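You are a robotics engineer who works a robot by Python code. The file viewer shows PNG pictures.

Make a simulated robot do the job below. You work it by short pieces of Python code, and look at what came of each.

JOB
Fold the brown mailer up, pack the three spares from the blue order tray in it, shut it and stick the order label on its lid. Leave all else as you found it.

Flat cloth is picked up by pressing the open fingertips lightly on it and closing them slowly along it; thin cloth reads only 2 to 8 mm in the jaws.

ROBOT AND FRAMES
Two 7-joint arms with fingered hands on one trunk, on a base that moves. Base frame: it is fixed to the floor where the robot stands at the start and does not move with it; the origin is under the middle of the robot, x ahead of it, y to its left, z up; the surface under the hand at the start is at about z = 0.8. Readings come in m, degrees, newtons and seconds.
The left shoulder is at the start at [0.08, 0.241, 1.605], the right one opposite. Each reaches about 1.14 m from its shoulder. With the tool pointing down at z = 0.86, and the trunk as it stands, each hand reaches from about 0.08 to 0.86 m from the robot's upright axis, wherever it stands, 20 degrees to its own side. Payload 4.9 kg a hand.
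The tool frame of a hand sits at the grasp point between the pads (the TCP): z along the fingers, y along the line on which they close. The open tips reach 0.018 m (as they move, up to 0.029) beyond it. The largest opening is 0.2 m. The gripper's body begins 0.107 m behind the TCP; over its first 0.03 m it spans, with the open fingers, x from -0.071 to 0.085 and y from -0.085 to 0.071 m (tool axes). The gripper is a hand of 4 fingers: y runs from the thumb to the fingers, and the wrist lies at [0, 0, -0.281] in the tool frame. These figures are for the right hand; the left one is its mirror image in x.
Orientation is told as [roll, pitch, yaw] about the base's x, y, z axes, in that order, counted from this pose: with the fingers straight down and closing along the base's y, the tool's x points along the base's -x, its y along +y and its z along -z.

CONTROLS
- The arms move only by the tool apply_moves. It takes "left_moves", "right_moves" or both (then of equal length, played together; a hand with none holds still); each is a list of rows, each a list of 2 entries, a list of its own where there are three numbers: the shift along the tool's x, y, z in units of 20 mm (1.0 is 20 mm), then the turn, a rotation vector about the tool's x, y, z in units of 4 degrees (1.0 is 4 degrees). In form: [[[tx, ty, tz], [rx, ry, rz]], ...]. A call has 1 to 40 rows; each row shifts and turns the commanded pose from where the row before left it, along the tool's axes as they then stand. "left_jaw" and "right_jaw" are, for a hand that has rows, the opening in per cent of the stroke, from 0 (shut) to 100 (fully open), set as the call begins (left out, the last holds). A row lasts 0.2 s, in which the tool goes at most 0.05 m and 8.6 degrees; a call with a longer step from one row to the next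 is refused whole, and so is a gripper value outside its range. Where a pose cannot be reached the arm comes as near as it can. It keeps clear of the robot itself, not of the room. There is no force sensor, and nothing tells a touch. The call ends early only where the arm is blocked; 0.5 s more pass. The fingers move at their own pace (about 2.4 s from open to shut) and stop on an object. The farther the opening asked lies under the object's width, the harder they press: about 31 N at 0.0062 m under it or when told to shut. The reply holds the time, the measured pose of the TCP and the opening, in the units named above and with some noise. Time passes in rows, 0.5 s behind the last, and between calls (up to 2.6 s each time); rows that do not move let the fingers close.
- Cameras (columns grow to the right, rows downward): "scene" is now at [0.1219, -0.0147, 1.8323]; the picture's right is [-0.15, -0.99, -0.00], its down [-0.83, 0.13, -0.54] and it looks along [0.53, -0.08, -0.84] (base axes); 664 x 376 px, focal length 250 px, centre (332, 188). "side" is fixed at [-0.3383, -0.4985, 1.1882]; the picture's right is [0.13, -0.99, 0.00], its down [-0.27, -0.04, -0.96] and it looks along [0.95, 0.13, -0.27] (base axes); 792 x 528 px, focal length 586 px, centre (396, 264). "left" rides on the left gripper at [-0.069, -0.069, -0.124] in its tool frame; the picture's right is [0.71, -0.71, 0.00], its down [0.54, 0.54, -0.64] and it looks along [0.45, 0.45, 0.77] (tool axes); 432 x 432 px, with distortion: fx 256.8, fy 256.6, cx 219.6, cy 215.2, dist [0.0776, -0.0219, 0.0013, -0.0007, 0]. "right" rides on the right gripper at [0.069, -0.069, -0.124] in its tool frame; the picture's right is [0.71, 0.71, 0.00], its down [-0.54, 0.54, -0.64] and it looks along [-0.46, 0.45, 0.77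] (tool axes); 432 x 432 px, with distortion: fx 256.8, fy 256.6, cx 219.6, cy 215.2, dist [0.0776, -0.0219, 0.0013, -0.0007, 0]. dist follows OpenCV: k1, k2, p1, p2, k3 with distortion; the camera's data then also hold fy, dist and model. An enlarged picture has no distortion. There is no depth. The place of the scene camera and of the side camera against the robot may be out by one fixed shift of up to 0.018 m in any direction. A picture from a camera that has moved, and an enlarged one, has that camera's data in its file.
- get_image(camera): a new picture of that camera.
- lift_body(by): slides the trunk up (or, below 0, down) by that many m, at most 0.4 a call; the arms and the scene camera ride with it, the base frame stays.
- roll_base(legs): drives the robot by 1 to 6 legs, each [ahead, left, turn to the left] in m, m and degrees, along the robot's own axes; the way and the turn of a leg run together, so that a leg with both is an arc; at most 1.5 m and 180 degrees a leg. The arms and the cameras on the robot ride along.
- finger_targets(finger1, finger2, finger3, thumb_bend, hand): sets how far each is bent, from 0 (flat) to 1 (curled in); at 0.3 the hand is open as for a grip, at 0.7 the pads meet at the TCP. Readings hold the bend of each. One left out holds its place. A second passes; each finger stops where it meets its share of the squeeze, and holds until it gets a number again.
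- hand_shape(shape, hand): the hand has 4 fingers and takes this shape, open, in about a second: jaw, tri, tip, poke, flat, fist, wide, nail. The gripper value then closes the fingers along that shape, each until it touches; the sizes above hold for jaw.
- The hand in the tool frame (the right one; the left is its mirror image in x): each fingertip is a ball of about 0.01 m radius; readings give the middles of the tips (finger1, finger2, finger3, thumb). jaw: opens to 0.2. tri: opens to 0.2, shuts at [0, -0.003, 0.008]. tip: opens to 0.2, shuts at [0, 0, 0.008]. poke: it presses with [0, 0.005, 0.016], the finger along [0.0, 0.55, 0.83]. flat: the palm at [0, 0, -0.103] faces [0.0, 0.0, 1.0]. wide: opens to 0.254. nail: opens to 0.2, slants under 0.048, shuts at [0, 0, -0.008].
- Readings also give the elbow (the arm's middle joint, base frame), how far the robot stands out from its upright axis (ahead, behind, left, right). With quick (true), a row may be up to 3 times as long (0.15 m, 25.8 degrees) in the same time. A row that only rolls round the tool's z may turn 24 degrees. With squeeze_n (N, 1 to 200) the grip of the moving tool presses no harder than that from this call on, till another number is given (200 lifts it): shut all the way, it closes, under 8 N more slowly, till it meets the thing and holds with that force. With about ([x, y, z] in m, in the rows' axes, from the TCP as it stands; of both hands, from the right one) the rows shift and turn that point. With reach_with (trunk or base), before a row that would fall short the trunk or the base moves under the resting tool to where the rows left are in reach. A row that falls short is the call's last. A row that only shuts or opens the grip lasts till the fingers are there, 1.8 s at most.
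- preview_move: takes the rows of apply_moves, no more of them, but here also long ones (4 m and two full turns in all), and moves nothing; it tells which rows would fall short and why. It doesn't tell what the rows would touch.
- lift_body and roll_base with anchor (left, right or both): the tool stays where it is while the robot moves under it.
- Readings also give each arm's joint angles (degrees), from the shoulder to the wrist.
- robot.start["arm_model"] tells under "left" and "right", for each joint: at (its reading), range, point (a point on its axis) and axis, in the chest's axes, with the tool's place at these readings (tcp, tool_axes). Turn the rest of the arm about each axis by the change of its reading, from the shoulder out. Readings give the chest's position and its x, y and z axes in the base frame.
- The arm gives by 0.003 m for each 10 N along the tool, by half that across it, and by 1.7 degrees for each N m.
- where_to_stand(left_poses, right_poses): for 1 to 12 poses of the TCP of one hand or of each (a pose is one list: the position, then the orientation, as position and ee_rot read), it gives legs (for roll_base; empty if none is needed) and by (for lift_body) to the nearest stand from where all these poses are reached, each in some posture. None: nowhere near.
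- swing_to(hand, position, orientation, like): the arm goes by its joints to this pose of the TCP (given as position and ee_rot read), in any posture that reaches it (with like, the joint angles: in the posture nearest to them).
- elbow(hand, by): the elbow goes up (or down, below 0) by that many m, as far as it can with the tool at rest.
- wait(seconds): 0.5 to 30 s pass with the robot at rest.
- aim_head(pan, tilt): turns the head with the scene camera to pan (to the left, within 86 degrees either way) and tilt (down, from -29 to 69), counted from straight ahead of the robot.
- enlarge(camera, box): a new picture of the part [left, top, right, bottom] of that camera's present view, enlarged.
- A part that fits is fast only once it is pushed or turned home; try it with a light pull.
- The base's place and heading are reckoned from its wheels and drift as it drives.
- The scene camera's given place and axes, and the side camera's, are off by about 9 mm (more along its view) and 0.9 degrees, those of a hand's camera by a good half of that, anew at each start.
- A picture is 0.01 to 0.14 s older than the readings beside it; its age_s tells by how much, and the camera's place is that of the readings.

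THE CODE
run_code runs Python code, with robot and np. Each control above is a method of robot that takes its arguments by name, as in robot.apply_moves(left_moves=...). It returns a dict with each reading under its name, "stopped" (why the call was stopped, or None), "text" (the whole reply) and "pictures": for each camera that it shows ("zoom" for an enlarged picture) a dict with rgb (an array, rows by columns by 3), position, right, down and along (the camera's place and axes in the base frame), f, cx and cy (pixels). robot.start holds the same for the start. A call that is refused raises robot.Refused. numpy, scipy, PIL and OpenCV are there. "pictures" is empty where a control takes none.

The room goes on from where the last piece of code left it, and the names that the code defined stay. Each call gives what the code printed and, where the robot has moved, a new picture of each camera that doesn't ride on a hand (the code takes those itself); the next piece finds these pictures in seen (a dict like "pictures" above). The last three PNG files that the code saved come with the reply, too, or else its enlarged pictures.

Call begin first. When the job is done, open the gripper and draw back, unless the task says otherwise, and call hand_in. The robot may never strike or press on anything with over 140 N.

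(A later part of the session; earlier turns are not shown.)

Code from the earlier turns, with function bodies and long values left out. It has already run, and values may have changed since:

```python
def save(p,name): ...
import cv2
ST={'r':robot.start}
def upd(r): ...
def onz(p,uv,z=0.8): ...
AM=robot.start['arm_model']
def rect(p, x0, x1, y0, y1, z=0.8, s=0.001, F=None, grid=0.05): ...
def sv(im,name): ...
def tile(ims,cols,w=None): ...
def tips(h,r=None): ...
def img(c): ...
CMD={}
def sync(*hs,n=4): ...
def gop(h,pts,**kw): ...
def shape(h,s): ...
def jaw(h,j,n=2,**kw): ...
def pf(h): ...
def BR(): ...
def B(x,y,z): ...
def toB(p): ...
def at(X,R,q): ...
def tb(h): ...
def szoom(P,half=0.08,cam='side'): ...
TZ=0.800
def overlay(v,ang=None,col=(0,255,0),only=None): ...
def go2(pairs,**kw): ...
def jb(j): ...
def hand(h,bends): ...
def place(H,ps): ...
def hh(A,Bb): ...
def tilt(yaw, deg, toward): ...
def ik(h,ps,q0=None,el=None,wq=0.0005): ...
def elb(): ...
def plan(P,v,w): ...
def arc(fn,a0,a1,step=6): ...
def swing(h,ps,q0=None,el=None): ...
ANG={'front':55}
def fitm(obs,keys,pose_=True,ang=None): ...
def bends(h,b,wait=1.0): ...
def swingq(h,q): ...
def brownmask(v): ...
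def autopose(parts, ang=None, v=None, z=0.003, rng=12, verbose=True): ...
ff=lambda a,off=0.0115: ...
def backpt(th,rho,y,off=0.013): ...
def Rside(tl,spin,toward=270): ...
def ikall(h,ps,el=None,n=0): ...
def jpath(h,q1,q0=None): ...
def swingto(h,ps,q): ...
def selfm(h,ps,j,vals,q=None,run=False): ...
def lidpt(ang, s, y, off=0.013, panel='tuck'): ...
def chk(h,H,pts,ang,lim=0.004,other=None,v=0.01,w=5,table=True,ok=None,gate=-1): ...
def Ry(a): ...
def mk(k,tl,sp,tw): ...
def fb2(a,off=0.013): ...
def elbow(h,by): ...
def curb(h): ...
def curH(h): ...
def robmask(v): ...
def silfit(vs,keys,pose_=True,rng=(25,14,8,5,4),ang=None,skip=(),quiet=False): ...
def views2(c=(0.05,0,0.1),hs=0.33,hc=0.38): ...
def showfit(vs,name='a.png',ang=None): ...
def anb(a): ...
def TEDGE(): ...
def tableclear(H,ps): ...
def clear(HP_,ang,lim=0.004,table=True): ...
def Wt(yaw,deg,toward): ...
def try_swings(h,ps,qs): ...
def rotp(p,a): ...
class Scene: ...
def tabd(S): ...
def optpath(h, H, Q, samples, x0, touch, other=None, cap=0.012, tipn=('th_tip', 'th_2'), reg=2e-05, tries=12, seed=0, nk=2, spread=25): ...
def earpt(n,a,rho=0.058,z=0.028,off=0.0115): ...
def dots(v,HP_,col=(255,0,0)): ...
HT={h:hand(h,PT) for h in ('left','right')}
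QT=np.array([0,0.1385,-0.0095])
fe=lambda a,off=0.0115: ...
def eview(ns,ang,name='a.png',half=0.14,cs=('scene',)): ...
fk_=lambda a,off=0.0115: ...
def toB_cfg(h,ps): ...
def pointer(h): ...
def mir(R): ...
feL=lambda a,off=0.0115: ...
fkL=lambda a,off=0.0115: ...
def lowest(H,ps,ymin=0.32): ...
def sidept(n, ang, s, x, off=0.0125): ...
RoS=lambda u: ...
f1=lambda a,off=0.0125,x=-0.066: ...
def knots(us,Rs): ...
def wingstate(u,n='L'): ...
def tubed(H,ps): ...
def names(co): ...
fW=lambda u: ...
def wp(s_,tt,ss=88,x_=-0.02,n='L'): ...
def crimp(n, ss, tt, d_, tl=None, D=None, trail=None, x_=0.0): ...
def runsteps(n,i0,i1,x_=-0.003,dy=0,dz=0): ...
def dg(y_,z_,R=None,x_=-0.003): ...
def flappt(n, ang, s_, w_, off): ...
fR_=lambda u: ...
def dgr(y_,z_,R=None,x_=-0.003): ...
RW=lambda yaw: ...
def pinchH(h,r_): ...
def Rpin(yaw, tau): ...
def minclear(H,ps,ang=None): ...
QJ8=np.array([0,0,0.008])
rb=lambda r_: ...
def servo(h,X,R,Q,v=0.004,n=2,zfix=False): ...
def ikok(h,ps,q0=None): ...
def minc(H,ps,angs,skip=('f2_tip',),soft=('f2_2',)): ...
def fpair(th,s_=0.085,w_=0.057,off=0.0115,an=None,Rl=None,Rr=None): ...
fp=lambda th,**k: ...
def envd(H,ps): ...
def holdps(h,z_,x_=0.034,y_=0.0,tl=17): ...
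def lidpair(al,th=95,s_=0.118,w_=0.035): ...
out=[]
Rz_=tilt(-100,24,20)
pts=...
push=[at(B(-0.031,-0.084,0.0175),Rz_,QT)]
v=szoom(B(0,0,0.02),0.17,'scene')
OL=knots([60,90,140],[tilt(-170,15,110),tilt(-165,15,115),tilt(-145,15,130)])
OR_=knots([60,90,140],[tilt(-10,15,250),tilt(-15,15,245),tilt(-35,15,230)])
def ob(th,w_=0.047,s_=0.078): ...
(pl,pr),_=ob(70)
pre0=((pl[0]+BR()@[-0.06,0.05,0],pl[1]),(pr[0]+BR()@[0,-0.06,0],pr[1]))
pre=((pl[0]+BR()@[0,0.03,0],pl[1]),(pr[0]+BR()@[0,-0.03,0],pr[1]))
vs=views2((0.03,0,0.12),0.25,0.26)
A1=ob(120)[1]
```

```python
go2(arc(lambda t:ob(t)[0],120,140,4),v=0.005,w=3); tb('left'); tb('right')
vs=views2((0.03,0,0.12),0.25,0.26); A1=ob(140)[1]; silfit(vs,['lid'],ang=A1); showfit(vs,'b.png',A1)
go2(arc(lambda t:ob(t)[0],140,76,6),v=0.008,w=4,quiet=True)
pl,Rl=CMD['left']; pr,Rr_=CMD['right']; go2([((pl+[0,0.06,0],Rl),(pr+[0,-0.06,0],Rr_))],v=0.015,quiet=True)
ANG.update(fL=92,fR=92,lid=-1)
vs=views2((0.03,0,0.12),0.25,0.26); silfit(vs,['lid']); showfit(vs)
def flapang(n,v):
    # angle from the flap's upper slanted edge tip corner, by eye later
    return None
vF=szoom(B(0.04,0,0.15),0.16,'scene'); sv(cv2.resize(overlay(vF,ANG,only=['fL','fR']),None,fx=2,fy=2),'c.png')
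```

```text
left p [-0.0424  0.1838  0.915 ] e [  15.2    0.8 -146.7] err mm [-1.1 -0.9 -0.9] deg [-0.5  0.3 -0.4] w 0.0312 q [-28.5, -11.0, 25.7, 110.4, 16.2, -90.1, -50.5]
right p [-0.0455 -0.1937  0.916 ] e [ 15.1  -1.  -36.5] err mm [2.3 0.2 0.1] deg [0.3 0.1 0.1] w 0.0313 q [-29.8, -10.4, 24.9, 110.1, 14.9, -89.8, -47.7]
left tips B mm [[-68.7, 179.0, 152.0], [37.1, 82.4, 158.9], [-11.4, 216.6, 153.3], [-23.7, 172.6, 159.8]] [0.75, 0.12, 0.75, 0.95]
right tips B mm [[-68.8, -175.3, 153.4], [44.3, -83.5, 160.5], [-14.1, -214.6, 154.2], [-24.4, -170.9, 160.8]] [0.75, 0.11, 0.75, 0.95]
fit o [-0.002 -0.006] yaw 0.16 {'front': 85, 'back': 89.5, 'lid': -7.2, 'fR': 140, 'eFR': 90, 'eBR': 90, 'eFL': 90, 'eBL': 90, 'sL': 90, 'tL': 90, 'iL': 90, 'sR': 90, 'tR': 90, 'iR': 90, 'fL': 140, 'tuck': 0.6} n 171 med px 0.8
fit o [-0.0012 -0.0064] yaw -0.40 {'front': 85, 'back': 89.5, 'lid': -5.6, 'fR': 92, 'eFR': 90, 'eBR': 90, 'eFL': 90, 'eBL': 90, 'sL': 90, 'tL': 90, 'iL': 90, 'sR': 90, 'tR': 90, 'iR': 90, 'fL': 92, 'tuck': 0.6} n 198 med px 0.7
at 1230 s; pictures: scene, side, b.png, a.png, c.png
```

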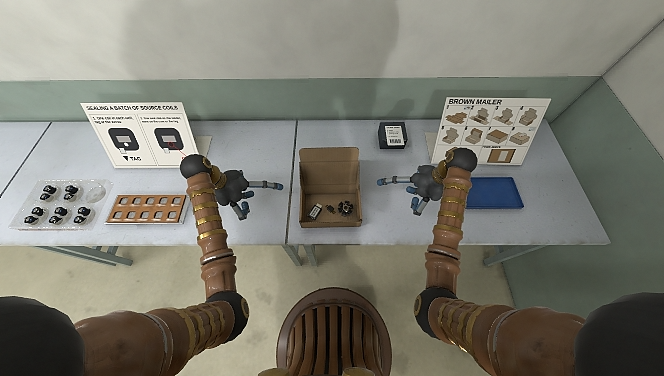

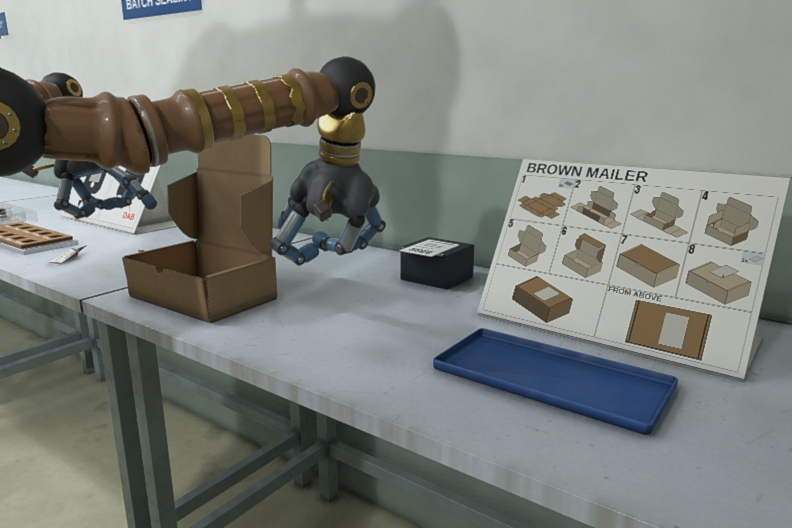

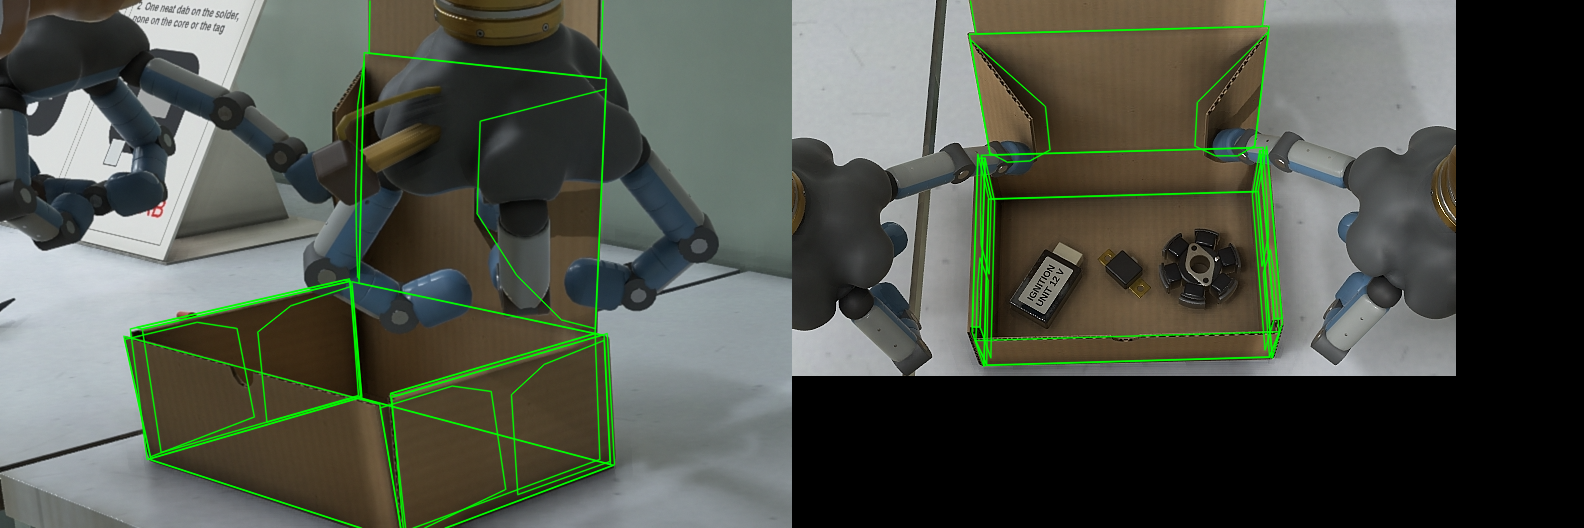

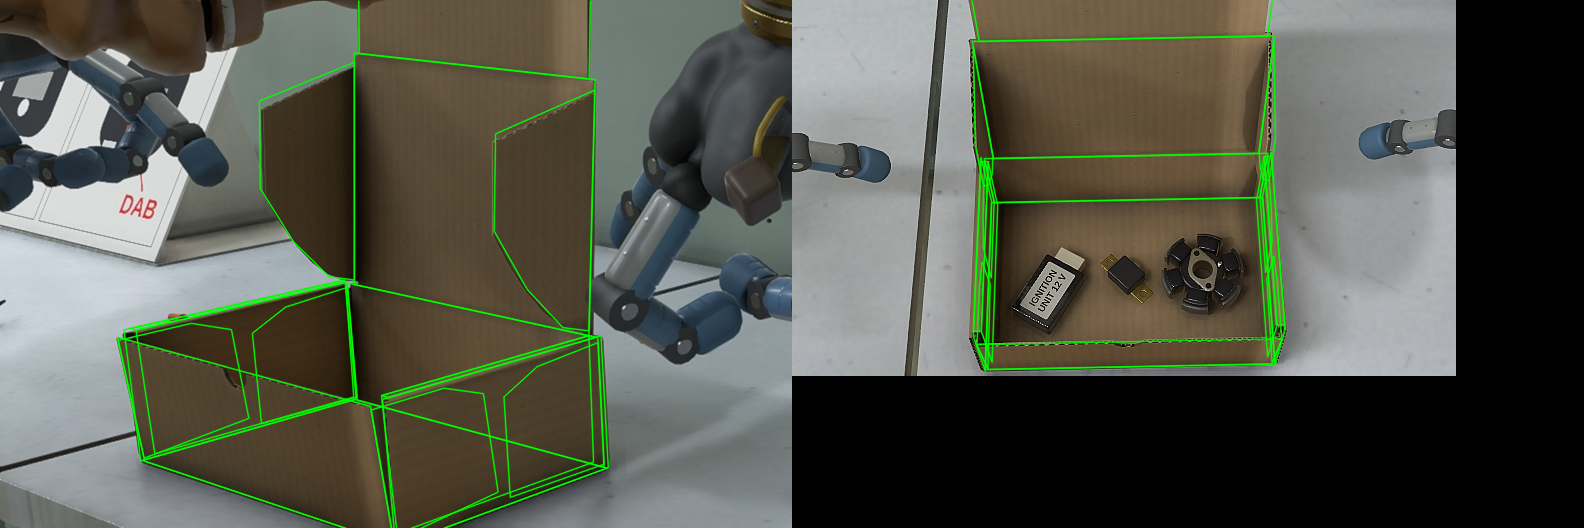

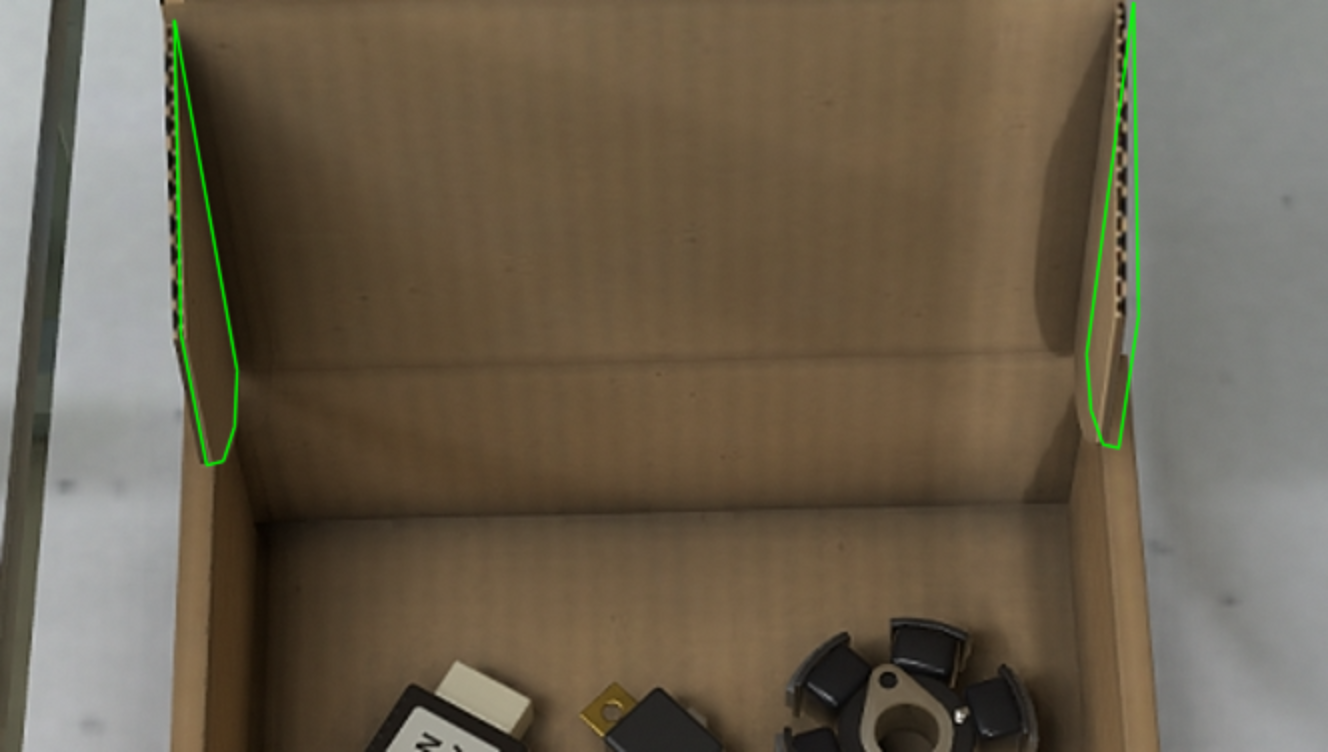

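```python
ANG.update(fL=92,fR=94,tuck=0.6)
def tuckps(th,tau,al=None,d_=0.056,y_=0.0,yaw=-45,tw=180):
    an={**ANG,'tuck':th}
    if al is not None: an['lid']=al+90-an['back']
    return at(lidpt(an,0.309+d_,y_,0.0),tilt(yaw,tau,tw),QJ8),an
H3=hand('right',[jb(6)]*4)
for th,tau in ((0,10),(0,20),(20,30),(50,48),(80,68),(102,80),(102,90)):
    ps,an=tuckps(th,tau); c={k:v for k,v in clear(place(H3,ps),an,0.015).items() if 'tip' not in k}
    print(th,tau,toB(ps[0]).round(3),c,ikok('right',ps),ik('right',ps)[2].round(2))
print([k for k in AM],{k:v for k,v in robot.start.items() if 'trunk' in k or 'lift' in k})
```

```text
0 10 [0.098 0.    0.298] {'f1_2/tuck': 3, 'f2_1/tuck': 10, 'f2_2/tuck': -1, 'f3_1/tuck': 10, 'f3_2/tuck': -1, 'th_2/tuck': 3} (np.True_, 5, array([ -46.,   23.,   27.,   99.,  -15., -110.,  -32.])) [-0.32 -0.11  1.2 ]
0 20 [ 0.097 -0.     0.297] {'f1_2/tuck': 3, 'f2_1/tuck': 8, 'f2_2/tuck': -3, 'f3_1/tuck': 8, 'f3_2/tuck': -3, 'th_2/tuck': 3} (np.True_, 13, array([ -48.,   17.,   25.,  106.,  -15., -102.,  -28.])) [-0.35 -0.14  1.18]
20 30 [0.076 0.    0.295] {'f1_2/tuck': 3, 'f2_1/tuck': 10, 'f2_2/tuck': 0, 'f3_1/tuck': 10, 'f3_2/tuck': 0, 'th_2/tuck': 3} (np.True_, 21, array([-48.,   8.,  19., 113., -16., -94., -22.])) [-0.4  -0.18  1.16]
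50 48 [0.049 0.    0.28 ] {'f1_1/tuck': 14, 'f1_2/tuck': 1, 'f2_1/tuck': 13, 'f2_2/tuck': 2, 'f3_1/tuck': 13, 'f3_2/tuck': 2, 'th_1/tuck': 14, 'th_2/tuck': 1} (np.True_, 29, array([-44.,  -5.,   6., 118., -28., -73.,  -8.])) [-0.48 -0.25  1.15]
80 68 [0.033 0.    0.253] {'f1_1/tuck': 10, 'f1_2/tuck': -1, 'f2_2/tuck': 4, 'f3_2/tuck': 4, 'th_1/tuck': 10, 'th_2/tuck': -1} (np.True_, 37, array([-43., -14.,  -1., 110., -56., -51.,  17.])) [-0.53 -0.29  1.16]
102 80 [0.03 0.   0.23] {'f1_1/tuck': 8, 'f1_2/tuck': -2, 'f2_2/tuck': 4, 'f3_2/tuck': 4, 'th_1/tuck': 8, 'th_2/tuck': -2} (np.True_, 47, array([-60., -15.,   9., 100., -79., -50.,  43.])) [-0.51 -0.31  1.16]
102 90 [0.03  0.    0.228] {'f1_1/tuck': 10, 'f1_2/tuck': -1, 'f2_2/tuck': 4, 'f3_2/tuck': 4, 'th_1/tuck': 10, 'th_2/tuck': -1} (np.True_, 41, array([ 26., -25., -44.,  92.,  34.,  25., -94.])) [-0.61 -0.14  1.18]
['left', 'right'] {'trunk travel left (down, up)': [-0.622, 0.218]}
at 1230 s; pictures: none, as the robot has not moved
```

```python
r=upd(robot.lift_body(by=0.1,anchor='both')); print(r['chest position']); sync('left','right',n=1)
gop('right',[(np.array([-0.05,-0.36,1.0]),tilt(-45,20,200))],v=0.02,quiet=True)
shape('right','jaw'); jaw('right',22,n=10,squeeze_n=16); pf('right'); assert ST['r']['right_shape']=='jaw'
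gop('left',[(CMD['left'][0]+[-0.03,0.04,0.02],CMD['left'][1])],quiet=True)
vs=views2(); silfit(vs,['lid','tuck'])
H22=hand('right',[jb(22)]*4)
ps,_=tuckps(ANG['tuck'],8)
pts=[(ps[0]+[-0.06,-0.25,0.05],ps[1]),(ps[0]+[0.004,-0.0,0.05],ps[1]),(ps[0]+[0.002,0,0.02],ps[1]),ps]
chk('right',H22,pts,ANG,lim=0.008,other=curH('left'),ok=()); print([ikok('right',p)[:2] for p in pts])
gop('right',pts[:2],v=0.02); elb()
save(img('right'),'b.png'); sv(overlay(szoom(B(0.09,0,0.3),0.13),ANG),'a.png')
```

```text
[0.2067, 0.2566, 1.6967]
jaw [0.61, 0.61, 0.61, 0.61] [[0.0307, -0.0001, 0.0077], [-0.0005, 0.0317, 0.0079], [-0.0318, 0.0002, 0.0084], [-0.0004, -0.0326, 0.0076]] 0.0445
fit o [-0.0008 -0.0058] yaw -0.27 {'front': 85, 'back': 89.5, 'lid': -6.6, 'fR': 94, 'eFR': 90, 'eBR': 90, 'eFL': 90, 'eBL': 90, 'sL': 90, 'tL': 90, 'iL': 90, 'sR': 90, 'tR': 90, 'iR': 90, 'fL': 92, 'tuck': 3.6} n 241 med px 0.6
chk {} (219, 'f1_1', 'f2_2')
[(np.True_, 4), (np.True_, 9), (np.True_, 12), (np.True_, 15)]
right p [ 0.1008 -0.007   1.1476] e [  5.8  -5.8 -45.5] err mm [-1.1 -0.8 -0.1] deg [-0.  -0.2  0.1] w 0.0445 q [-39.2, 20.8, 18.4, 94.9, -9.7, -106.5, -27.8]
left elbow W [-0.425  0.25   1.25 ]
right elbow W [-0.316 -0.135  1.295]
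at 1247 s; pictures: scene, side, b.png, a.png
```

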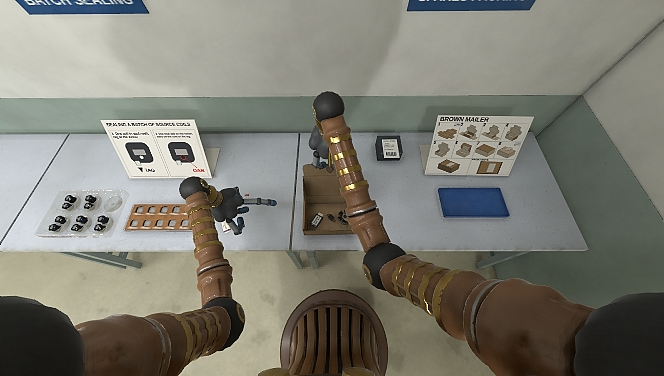

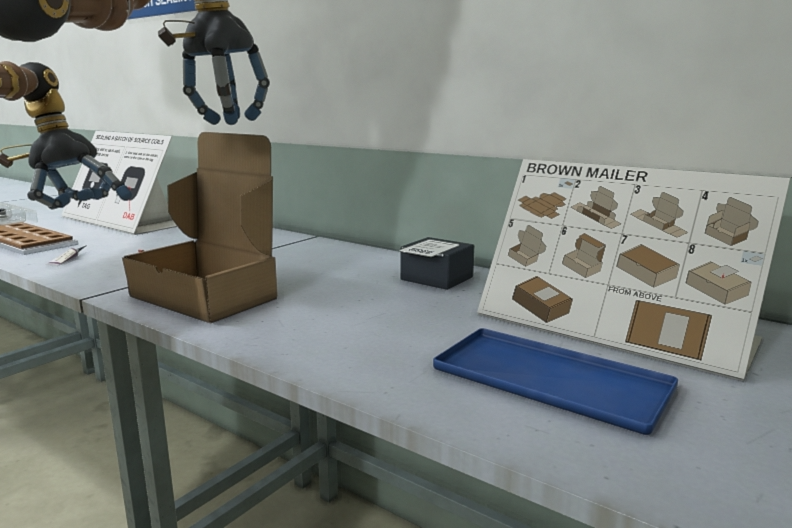

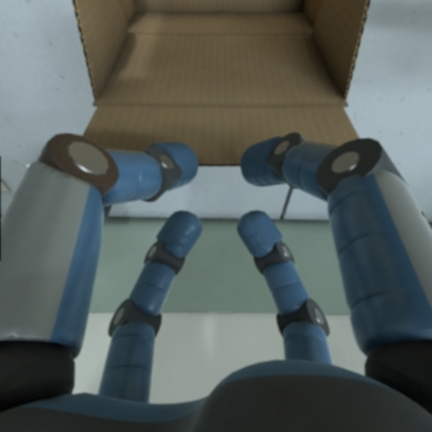

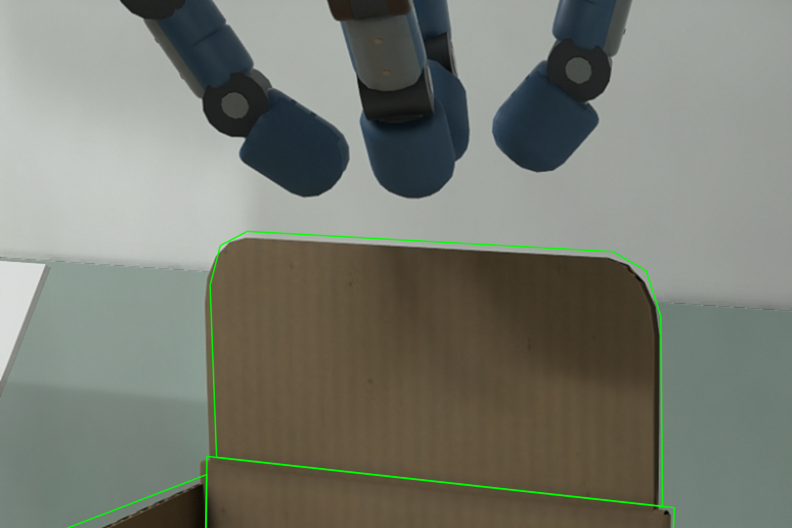

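```python
vH=img('right'); e=[toB(onz(vH,uv,TZ+0.304)) for uv in ((205,164),(235,164))]; print(np.round(e,4), toB(lidpt(ANG,0.383,0,0)).round(4))
dx=np.mean([p[0] for p in e])-toB(lidpt(ANG,0.383,0,0))[0]; print(dx)
assert abs(dx)<0.008
ps,_=tuckps(ANG['tuck'],8,d_=0.054); ps=(ps[0]+[dx*0.7,0,0],ps[1])
gop('right',[(ps[0]+[0.002,0,0.02],ps[1]),ps],v=0.008,quiet=True)
jaw('right',0,n=6); pf('right'); tb('right')
AL0=ANG['back']+ANG['lid']-90
tauf=lambda th:np.interp(th,[3,20,50,80,104],[8,30,55,75,88])
fT=lambda th:tuckps(th,tauf(th),d_=0.054)[0]
gop('right',arc(fT,4,35,3),v=0.005,w=3); pf('right')
vs=views2((0.04,0,0.16),0.3,0.33); A1={**ANG,'tuck':35}; silfit(vs,['lid','tuck'],ang=A1); showfit(vs,'a.png',A1); save(img('right'),'b.png')
```

```text
[[ 0.1024 -0.0115  0.304 ]
 [ 0.1023  0.0104  0.304 ]] [ 0.1009 -0.      0.3077]
0.0014944135428768407
jaw [0.7, 0.69, 0.69, 0.69] [[0.0107, -0.0011, 0.0068], [-0.0012, 0.0116, 0.0079], [-0.0119, 0.0012, 0.0078], [0.0004, -0.0125, 0.0082]] 0.006
right tips B mm [[90.3, 6.2, 288.7], [107.7, 6.8, 290.0], [107.9, -8.2, 290.2], [89.7, -9.2, 287.2]] [0.7, 0.69, 0.69, 0.69]
right p [ 0.0641 -0.0074  1.0879] e [ 32.7 -28.2 -53.5] err mm [-0.9 -1.3  0.4] deg [0.1 0.4 0.3] w 0.0061 q [-46.7, -4.1, 10.7, 106.5, -24.0, -67.9, -7.4]
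jaw [0.7, 0.69, 0.69, 0.69] [[0.0107, -0.0011, 0.0068], [-0.0016, 0.0114, 0.0086], [-0.0119, 0.0012, 0.0078], [0.0, -0.0109, 0.007]] 0.0061
fit o [ 0.0283 -0.0038] yaw -3.04 {'front': 85, 'back': 89.5, 'lid': 6.1, 'fR': 94, 'eFR': 90, 'eBR': 90, 'eFL': 90, 'eBL': 90, 'sL': 90, 'tL': 90, 'iL': 90, 'sR': 90, 'tR': 90, 'iR': 90, 'fL': 92, 'tuck': 20.7} n 193 med px 0.7
at 1256 s; pictures: scene, side, a.png, b.png
```

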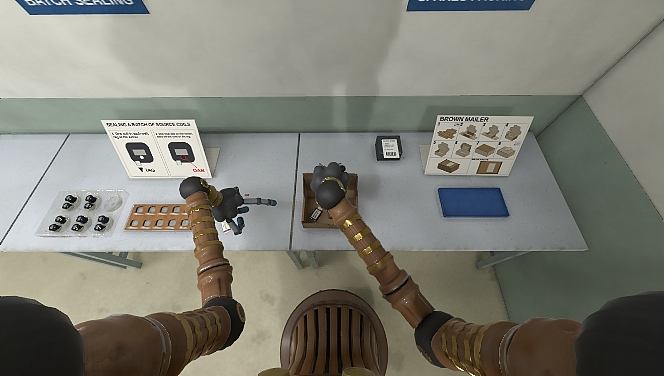

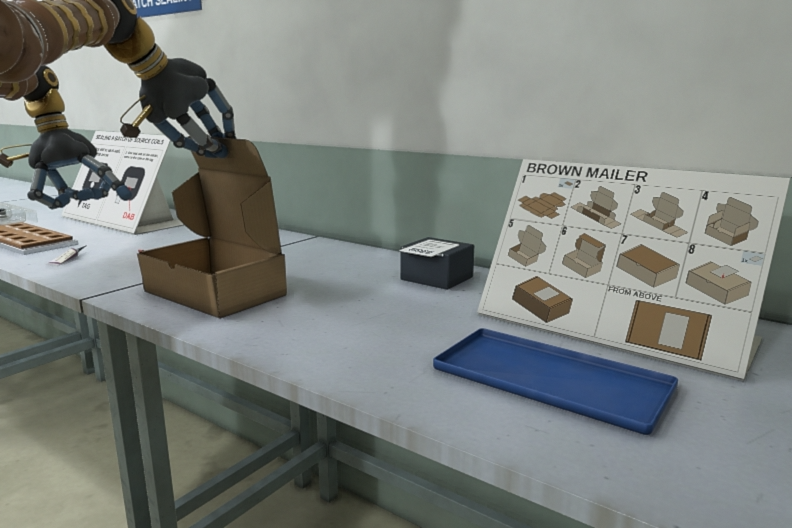

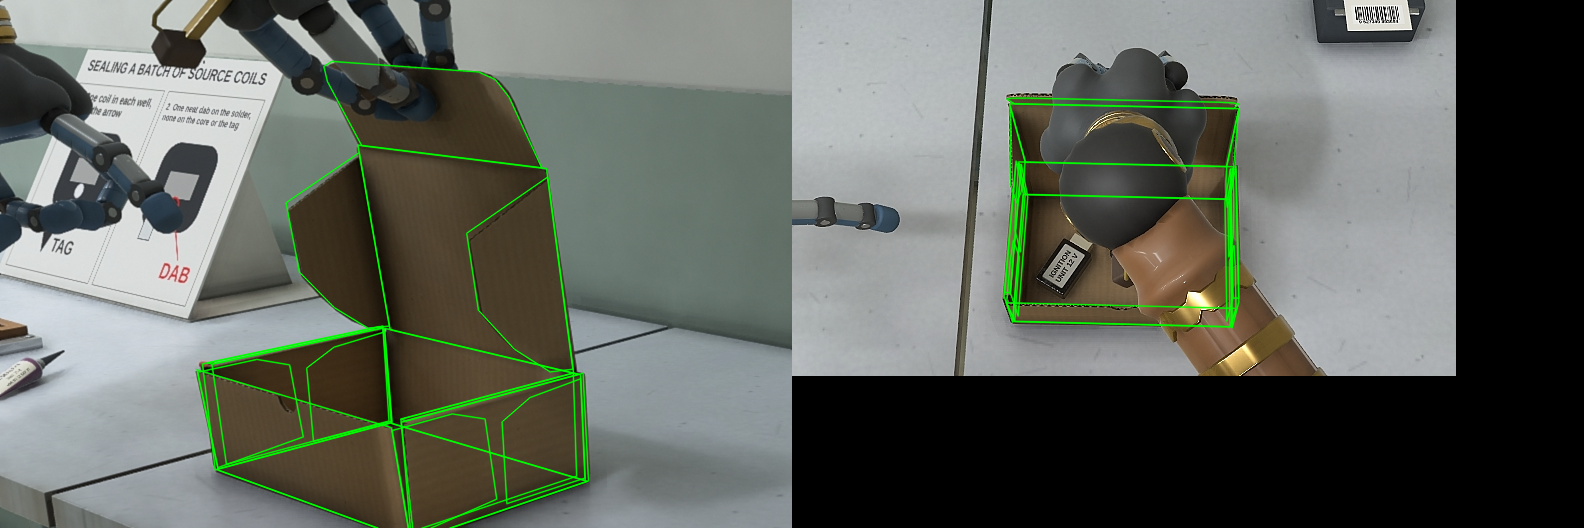

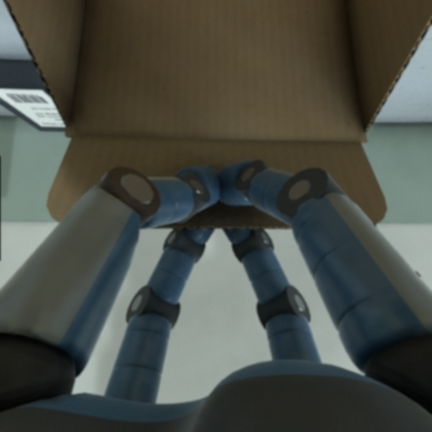

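```python
ANG.update(lid=A1['lid'],tuck=A1['tuck'])
shape('left','jaw'); jaw('left',28,n=8,squeeze_n=25); pf('left')
H28L=hand('left',[jb(28)]*4); H10L=hand('left',[jb(10)]*4); PRn=curH('right')
future=[(place(H3,tuckps(th,tauf(th),al=2,d_=0.05)[0]),tuckps(th,0,al=2)[1]) for th in (35,60,80,104)]
for x_ in (-0.03,-0.04):
  for tl,tw in ((20,180),(25,150),(32,150),(32,135),(38,150)):
    ps=at(B(x_,0.118,0.055),tilt(-135,tl,tw),QJ8)
    print(x_,tl,tw,minclear(H28L,ps),min(hh(place(H10L,ps),f_[0]) for f_ in future),ikok('left',ps)[:2])
```

```text
jaw [0.59, 0.59, 0.59, 0.59] [[-0.0375, 0.0003, 0.009], [-0.0001, 0.0369, 0.0084], [0.0372, -0.0001, 0.0081], [0.0003, -0.0381, 0.0074]] 0.0554
-0.03 20 180 (-11, 'f1_1/front') (-1, 'palm', 'palm') (np.True_, 56)
-0.03 25 150 (-13, 'f1_1/front') (29, 'palm', 'palm') (np.True_, 58)
-0.03 32 150 (-11, 'f1_1/front') (35, 'palm', 'palm') (np.True_, 55)
-0.03 32 135 (-10, 'f1_1/front') (51, 'palm', 'palm') (np.True_, 58)
-0.03 38 150 (-11, 'f1_1/front') (42, 'palm', 'palm') (np.True_, 54)
-0.04 20 180 (-11, 'f1_2/front') (-3, 'palm', 'palm') (np.True_, 56)
-0.04 25 150 (-12, 'f1_2/front') (27, 'palm', 'palm') (np.True_, 57)
-0.04 32 150 (-13, 'f1_2/front') (34, 'palm', 'palm') (np.True_, 54)
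-0.04 32 135 (-13, 'f1_2/front') (50, 'palm', 'palm') (np.True_, 57)
-0.04 38 150 (-11, 'f1_2/front') (42, 'palm', 'palm') (np.True_, 52)
at 1262 s; pictures: scene, side
```

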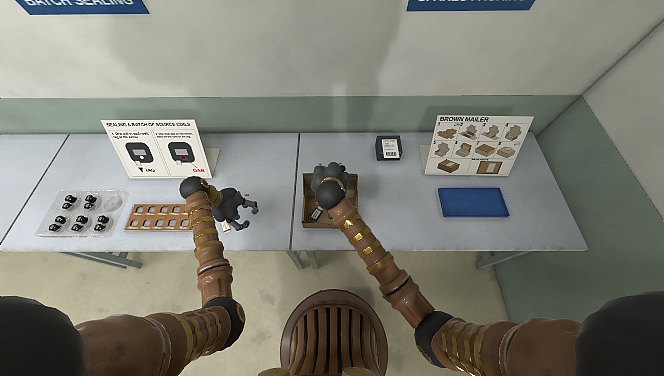

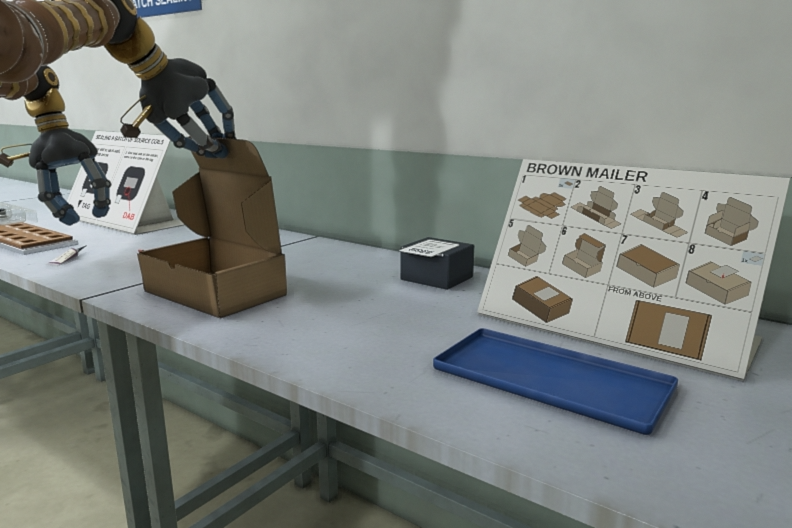

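```python
H20L=hand('left',[jb(20)]*4); out=[]
for x_ in (-0.01,-0.02,-0.03):
 for z_ in (0.066,0.07):
  for tl,tw in ((15,130),(20,120),(20,150),(25,135),(30,150),(30,135),(35,150)):
    ps=at(B(x_,0.118,z_),tilt(-135,tl,tw),QJ8)
    c=clear(place(H20L,ps),ANG,0.03); c={k:v for k,v in c.items() if k.split('/')[1] not in ('sL','iL','tL','eFL','eBL')}
    k=min(c,key=c.get); out.append((c[k],k,x_,z_,tl,tw,min(hh(place(H10L,ps),f_[0]) for f_ in future),minclear(H20L,ps)))
out.sort(key=lambda o:-min(o[0],o[6][0]-12))
for o in out[:10]: print(o)
```

```text
(4, 'f2_0/fL', -0.02, 0.07, 30, 150, (33, 'palm', 'palm'), (4, 'f2_tip/tL'))
(3, 'f1_1/front', -0.03, 0.07, 20, 150, (22, 'palm', 'palm'), (3, 'f1_1/front'))
(1, 'palm/fL', -0.02, 0.066, 20, 150, (24, 'palm', 'palm'), (1, 'palm/fL'))
(1, 'f1_1/front', -0.02, 0.066, 30, 150, (34, 'palm', 'palm'), (1, 'f1_1/front'))
(1, 'f2_0/fL', -0.02, 0.07, 20, 150, (23, 'palm', 'palm'), (1, 'f2_0/fL'))
(1, 'f1_1/front', -0.02, 0.07, 35, 150, (37, 'palm', 'palm'), (1, 'f1_1/front'))
(1, 'f1_1/front', -0.03, 0.066, 20, 150, (23, 'palm', 'palm'), (1, 'f1_1/front'))
(0, 'f2_0/fL', -0.03, 0.066, 25, 135, (40, 'palm', 'palm'), (0, 'f2_0/fL'))
(0, 'f1_1/front', -0.03, 0.066, 30, 135, (48, 'palm', 'palm'), (0, 'f1_1/front'))
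(0, 'f2_0/fL', -0.03, 0.07, 25, 135, (40, 'palm', 'palm'), (0, 'f2_0/fL'))
at 1262 s; pictures: none, as the robot has not moved
```

```python
jaw('left',5,n=5); H5L=hand('left',[jb(5)]*4)
Rw=tilt(-135,20,130)
def wallps(z_): return at(B(-0.04,0.117,z_),Rw,QJ8)
print((place(H5L,wallps(0.091))[0][np.char.endswith(np.array(H5L[1]),'tip')][:,:3]*1000).round().tolist())
print(clear(place(H5L,wallps(0.091)),ANG,0.012),min(hh(place(H5L,wallps(0.091)),f_[0]) for f_ in future))
pts=[at(B(-0.06,0.2,0.13),Rw,QJ8),at(B(-0.045,0.125,0.115),Rw,QJ8),wallps(0.10)]
chk('left',H5L,pts,ANG,lim=0.006,other=curH('right'),ok=())
gop('left',pts,v=0.015,quiet=True); servo('left',B(-0.04,0.117,0.10),Rw,QJ8,n=1); save(img('left'),'b.png')
p_,R_=CMD['left']; gop('left',[(p_+[0,0,-0.015],R_)],v=0.003); tb('left')
sv(tile([szoom(B(-0.03,0.1,0.1),0.12),img('left')],2),'a.png')
```

```text
[[-51.0, 106.0, 91.0], [-30.0, 107.0, 96.0], [-29.0, 128.0, 91.0], [-50.0, 127.0, 86.0]]
{'f1_2/eFL': 9, 'f1_tip/eFL': 5, 'f2_tip/eFL': 9, 'f3_2/eFL': 11, 'f3_tip/eFL': 5, 'th_2/eFL': 5, 'th_tip/eFL': 0, 'f1_2/sL': 7, 'f1_tip/sL': 4, 'f2_2/sL': 11, 'f2_tip/sL': 6, 'f3_2/sL': 5, 'f3_tip/sL': -2, 'th_2/sL': 0, 'th_tip/sL': -4, 'f1_2/tL': 3, 'f1_tip/tL': -1, 'f2_2/tL': 8, 'f2_tip/tL': 2, 'f3_2/tL': 5, 'f3_tip/tL': -2, 'th_2/tL': 0, 'th_tip/tL': -4, 'f1_2/iL': 3, 'f1_tip/iL': -1, 'f2_2/iL': 8, 'f2_tip/iL': 2, 'f3_2/iL': 9, 'f3_tip/iL': 4, 'th_2/iL': 6, 'th_tip/iL': 2, 'f2_0/fL': 5, 'f2_1/fL': 6} (31, 'palm', 'palm')
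chk {'f2_0/fL': 4, 'f2_1/fL': 4, 'f3_tip/sL': 6, 'th_tip/sL': 1, 'f3_tip/tL': 6, 'th_tip/tL': 1, 'th_tip/iL': 5} (68, 'palm', 'f1_1')
servo err [2.4 0.6 2.2]
left p [-0.0044  0.1183  0.9004] e [  19.8   -1.8 -138.3] err mm [-0.3 -0.1  7.9] deg [0.  0.2 0. ] w 0.0109 q [-26.6, -5.5, 19.5, 89.2, 16.7, -70.2, -43.3]
left tips B mm [[-47.1, 107.1, 93.3], [-26.8, 108.7, 98.1], [-26.0, 127.8, 93.0], [-44.7, 125.8, 91.8]] [0.68, 0.68, 0.68, 0.68]
at 1271 s; pictures: scene, side, b.png, a.png
```

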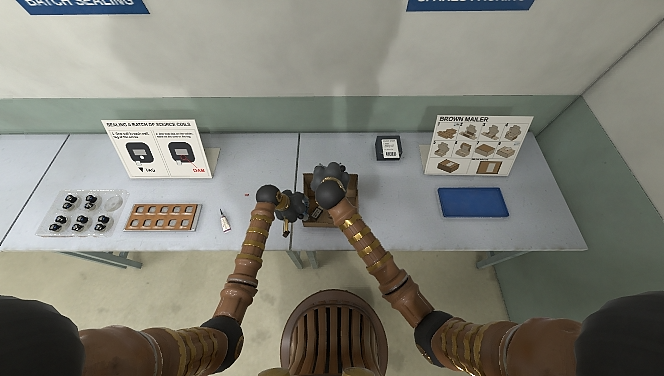

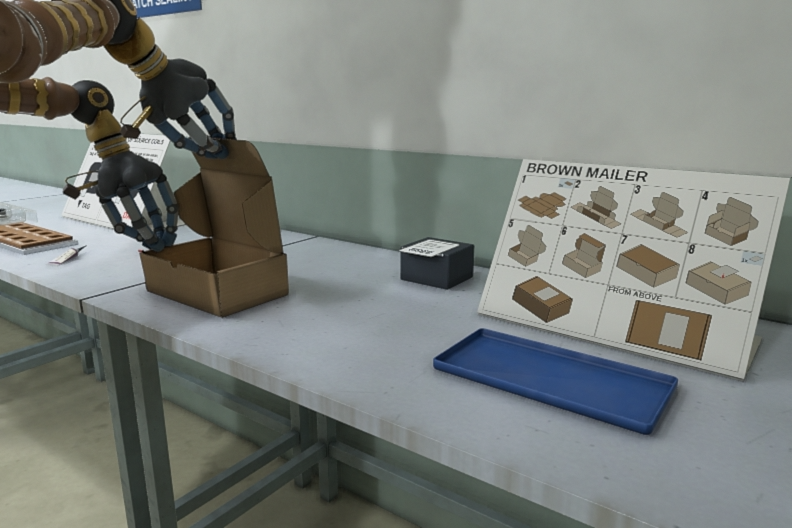

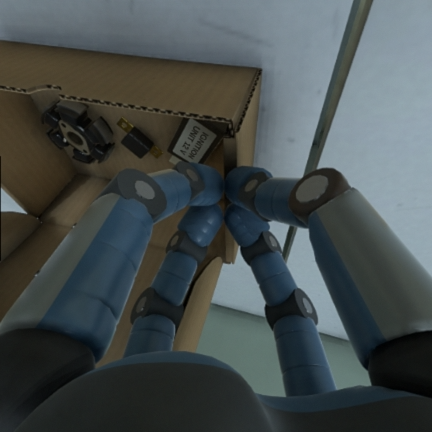

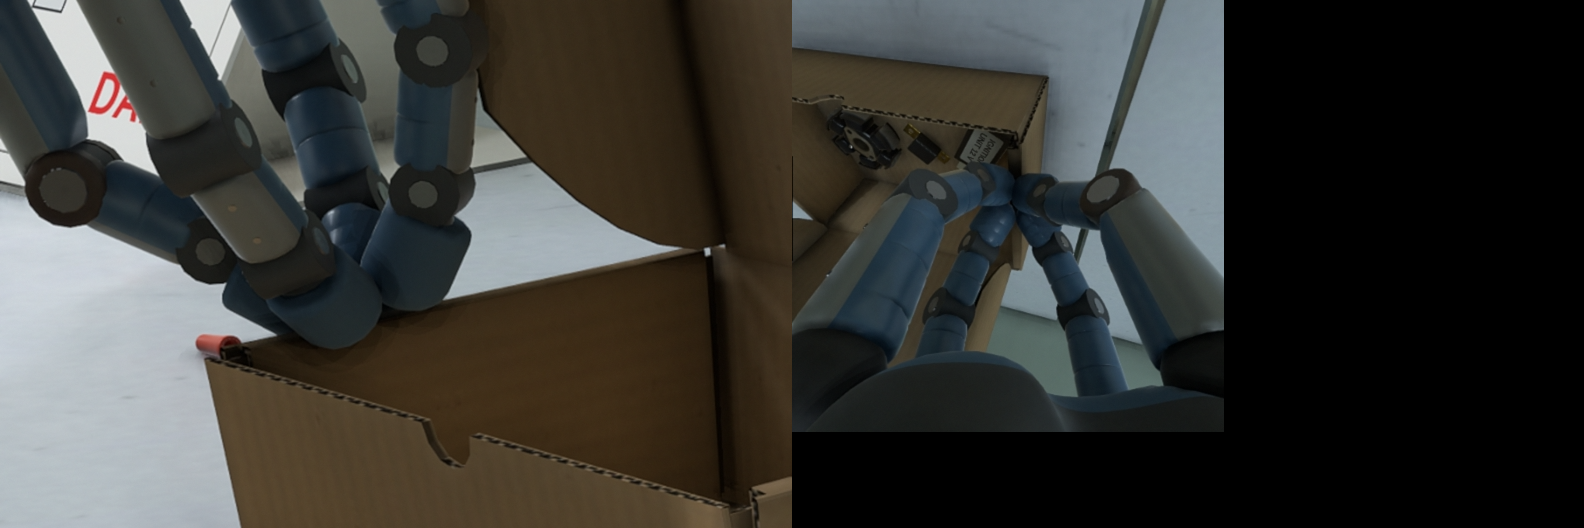

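```python
vs=views2((0.04,0,0.16),0.3,0.33); silfit(vs,['lid','tuck']); tb('right')
c_=toB(tips('right')).mean(0); cr=toB(lidpt(ANG,0.309,0,0)); dcur=np.hypot(*(c_-cr)[[0,2]]); print('pinch depth',dcur,c_)
th0=ANG['tuck']; al0=ANG['back']+ANG['lid']-90; yc=c_[1]
def fT(th):
    al=np.interp(th,[th0,60,104],[al0,3,1]); tau=np.interp(th,[th0,60,85,104],[42.5,72,86,92])
    return tuckps(th,tau,al=al,d_=dcur,y_=yc)[0]
PLn=curH('left')
for th in (th0,40,60,85,104): print(th,toB(fT(th)[0]).round(3),hh(place(H3,fT(th)),PLn),ikok('right',fT(th)))
print(toB(CMD['right'][0]).round(3))
gop('right',arc(fT,th0,65,3),v=0.005,w=3); pf('right'); elb()
vs=views2((0.04,0,0.16),0.3,0.33); A1={**ANG,'tuck':62,'lid':3}; silfit(vs,['lid','tuck'],ang=A1); showfit(vs,'a.png',A1); save(img('right'),'b.png')
```

```text
fit o [ 0.032  -0.0057] yaw -3.19 {'front': 85, 'back': 89.5, 'lid': 7.1, 'fR': 94, 'eFR': 90, 'eBR': 90, 'eFL': 90, 'eBL': 90, 'sL': 90, 'tL': 90, 'iL': 90, 'sR': 90, 'tR': 90, 'iR': 90, 'fL': 92, 'tuck': 22.1} n 139 med px 0.4
right tips B mm [[29.8, 5.2, 277.7], [43.8, 7.2, 288.2], [43.6, -9.4, 288.0], [30.9, -10.1, 277.5]] [0.7, 0.69, 0.69, 0.69]
pinch depth 0.05414327656024514 [ 0.0371 -0.0018  0.2829]
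22.1 [ 0.029 -0.002  0.287] (63, 'f1_1', 'palm') (np.True_, 42, array([-47.,  -3.,  10., 105., -26., -69.,  -4.]))
40 [ 0.02  -0.002  0.277] (55, 'f1_0', 'palm') (np.True_, 45, array([-49.,  -9.,   7., 102., -44., -56.,  13.]))
60 [ 0.014 -0.002  0.262] (46, 'f1_0', 'palm') (np.True_, 52, array([-55., -11.,   7.,  92., -72., -49.,  41.]))
85 [ 0.011 -0.002  0.238] (37, 'palm', 'palm') (np.True_, 43, array([ -64.,   -8.,   14.,   76., -100.,  -53.,   69.]))
104 [ 0.015 -0.002  0.221] (34, 'palm', 'f1_0') (np.True_, 46, array([ -61.,   -4.,   12.,   64., -113.,  -57.,   82.]))
[0.033 0.002 0.287]
right p [ 0.0415 -0.0101  1.0604] e [ 68.6 -43.  -78.3] err mm [-3.  -1.9  3. ] deg [-0.   0.3 -0.1] w 0.0057 q [-53.8, -11.2, 5.7, 90.5, -77.5, -49.0, 45.8]
jaw [0.7, 0.7, 0.7, 0.69] [[0.0107, -0.0011, 0.0068], [-0.0008, 0.0117, 0.0074], [-0.0116, 0.0005, 0.0082], [0.0003, -0.0109, 0.0078]] 0.0057
left elbow W [-0.464  0.249  1.25 ]
right elbow W [-0.5   -0.288  1.253]
fit o [ 0.0294 -0.0081] yaw -4.13 {'front': 85, 'back': 89.5, 'lid': 4.2, 'fR': 94, 'eFR': 90, 'eBR': 90, 'eFL': 90, 'eBL': 90, 'sL': 90, 'tL': 90, 'iL': 90, 'sR': 90, 'tR': 90, 'iR': 90, 'fL': 92, 'tuck': 62.0} n 189 med px 0.6
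at 1275 s; pictures: scene, side, a.png, b.png
```

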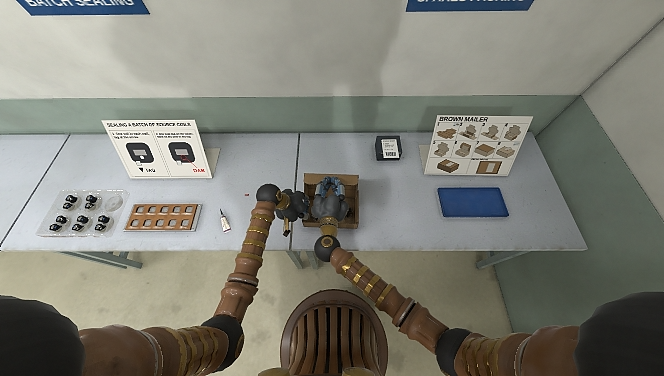

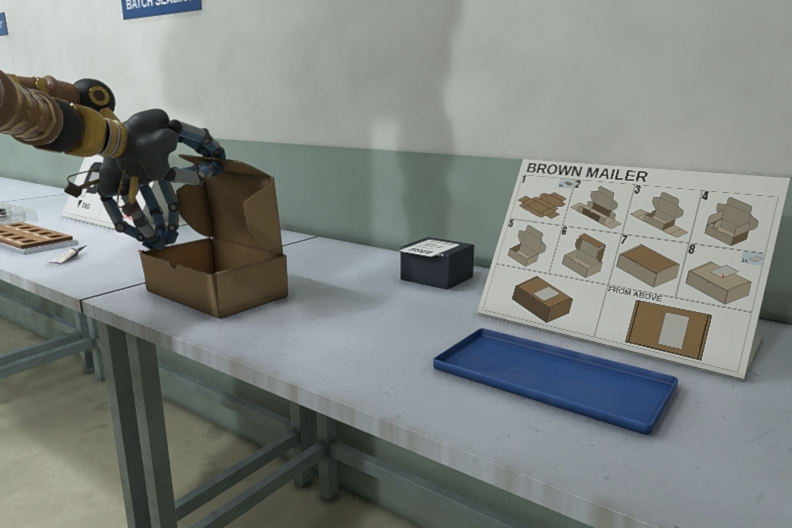

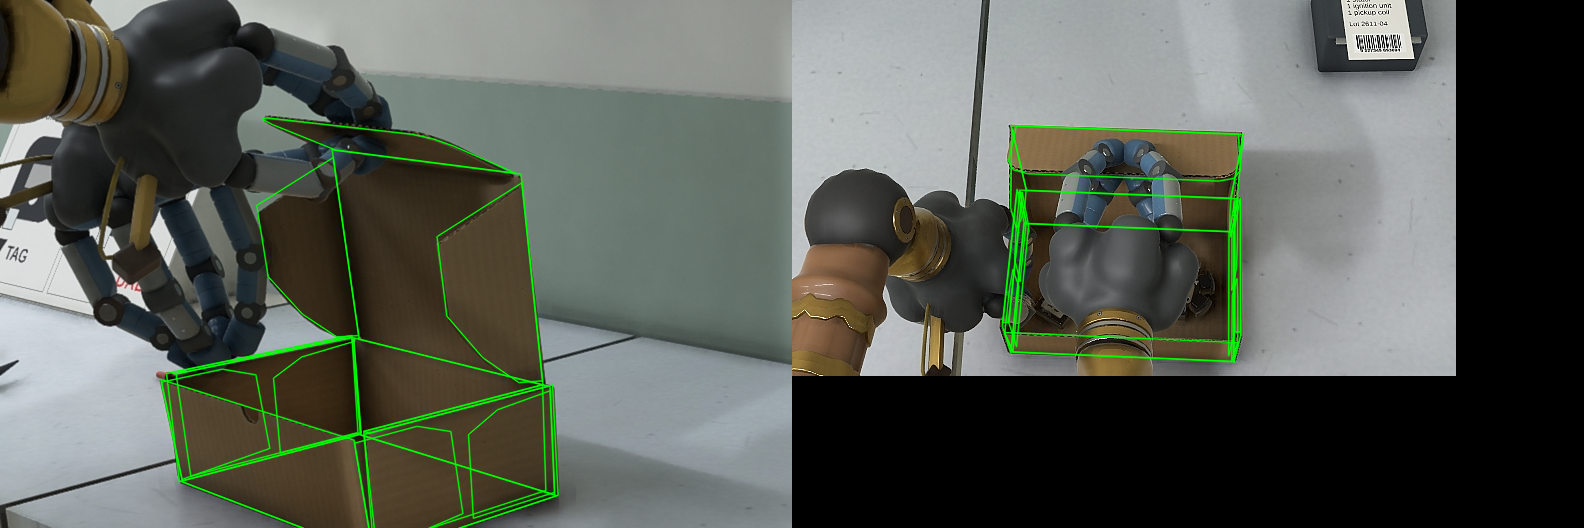

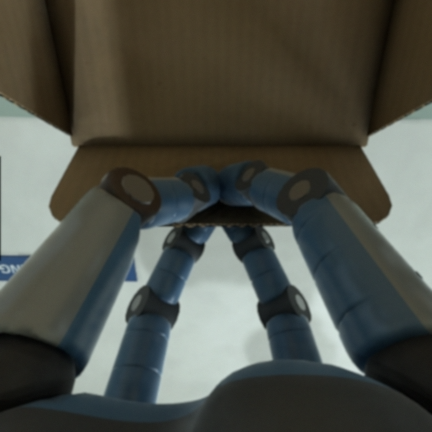

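```python
vs=views2(); showfit(vs,'a.png',A1)
```

```text
at 1275 s; pictures: a.png
```

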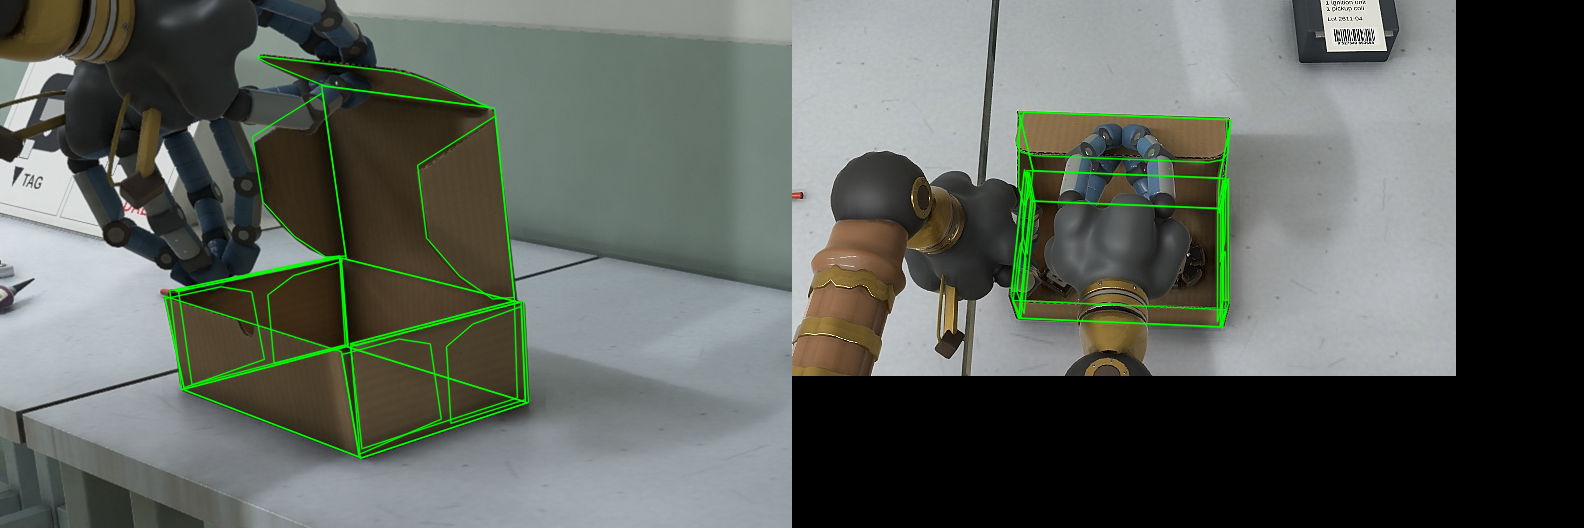

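```python
gop('right',arc(fT,65,86,3),v=0.005,w=3)
vs=views2(); A1['tuck']=84; silfit(vs,['lid','tuck'],ang=A1,rng=(14,8,5,4)); showfit(vs,'a.png',A1)
print(tb('right') if callable(tb) else '')
```

```text
right p [ 0.0375 -0.0088  1.0422] e [ 85.2 -44.8 -90.3] err mm [-2.6  1.9  4.7] deg [ 0.1 -0.3  0.4] w 0.0058 q [-56.2, -8.2, 6.3, 76.4, -101.1, -53.9, 69.6]
fit o [ 0.0298 -0.0079] yaw -4.17 {'front': 85, 'back': 89.5, 'lid': 3.5, 'fR': 94, 'eFR': 90, 'eBR': 90, 'eFL': 90, 'eBL': 90, 'sL': 90, 'tL': 90, 'iL': 90, 'sR': 90, 'tR': 90, 'iR': 90, 'fL': 92, 'tuck': 80.8} n 210 med px 0.7
right tips B mm [[14.3, 7.9, 234.2], [16.8, 7.4, 249.2], [16.5, -8.1, 250.2], [15.1, -7.8, 233.8]] [0.7, 0.7, 0.7, 0.69]
None
at 1276 s; pictures: scene, side, a.png
```

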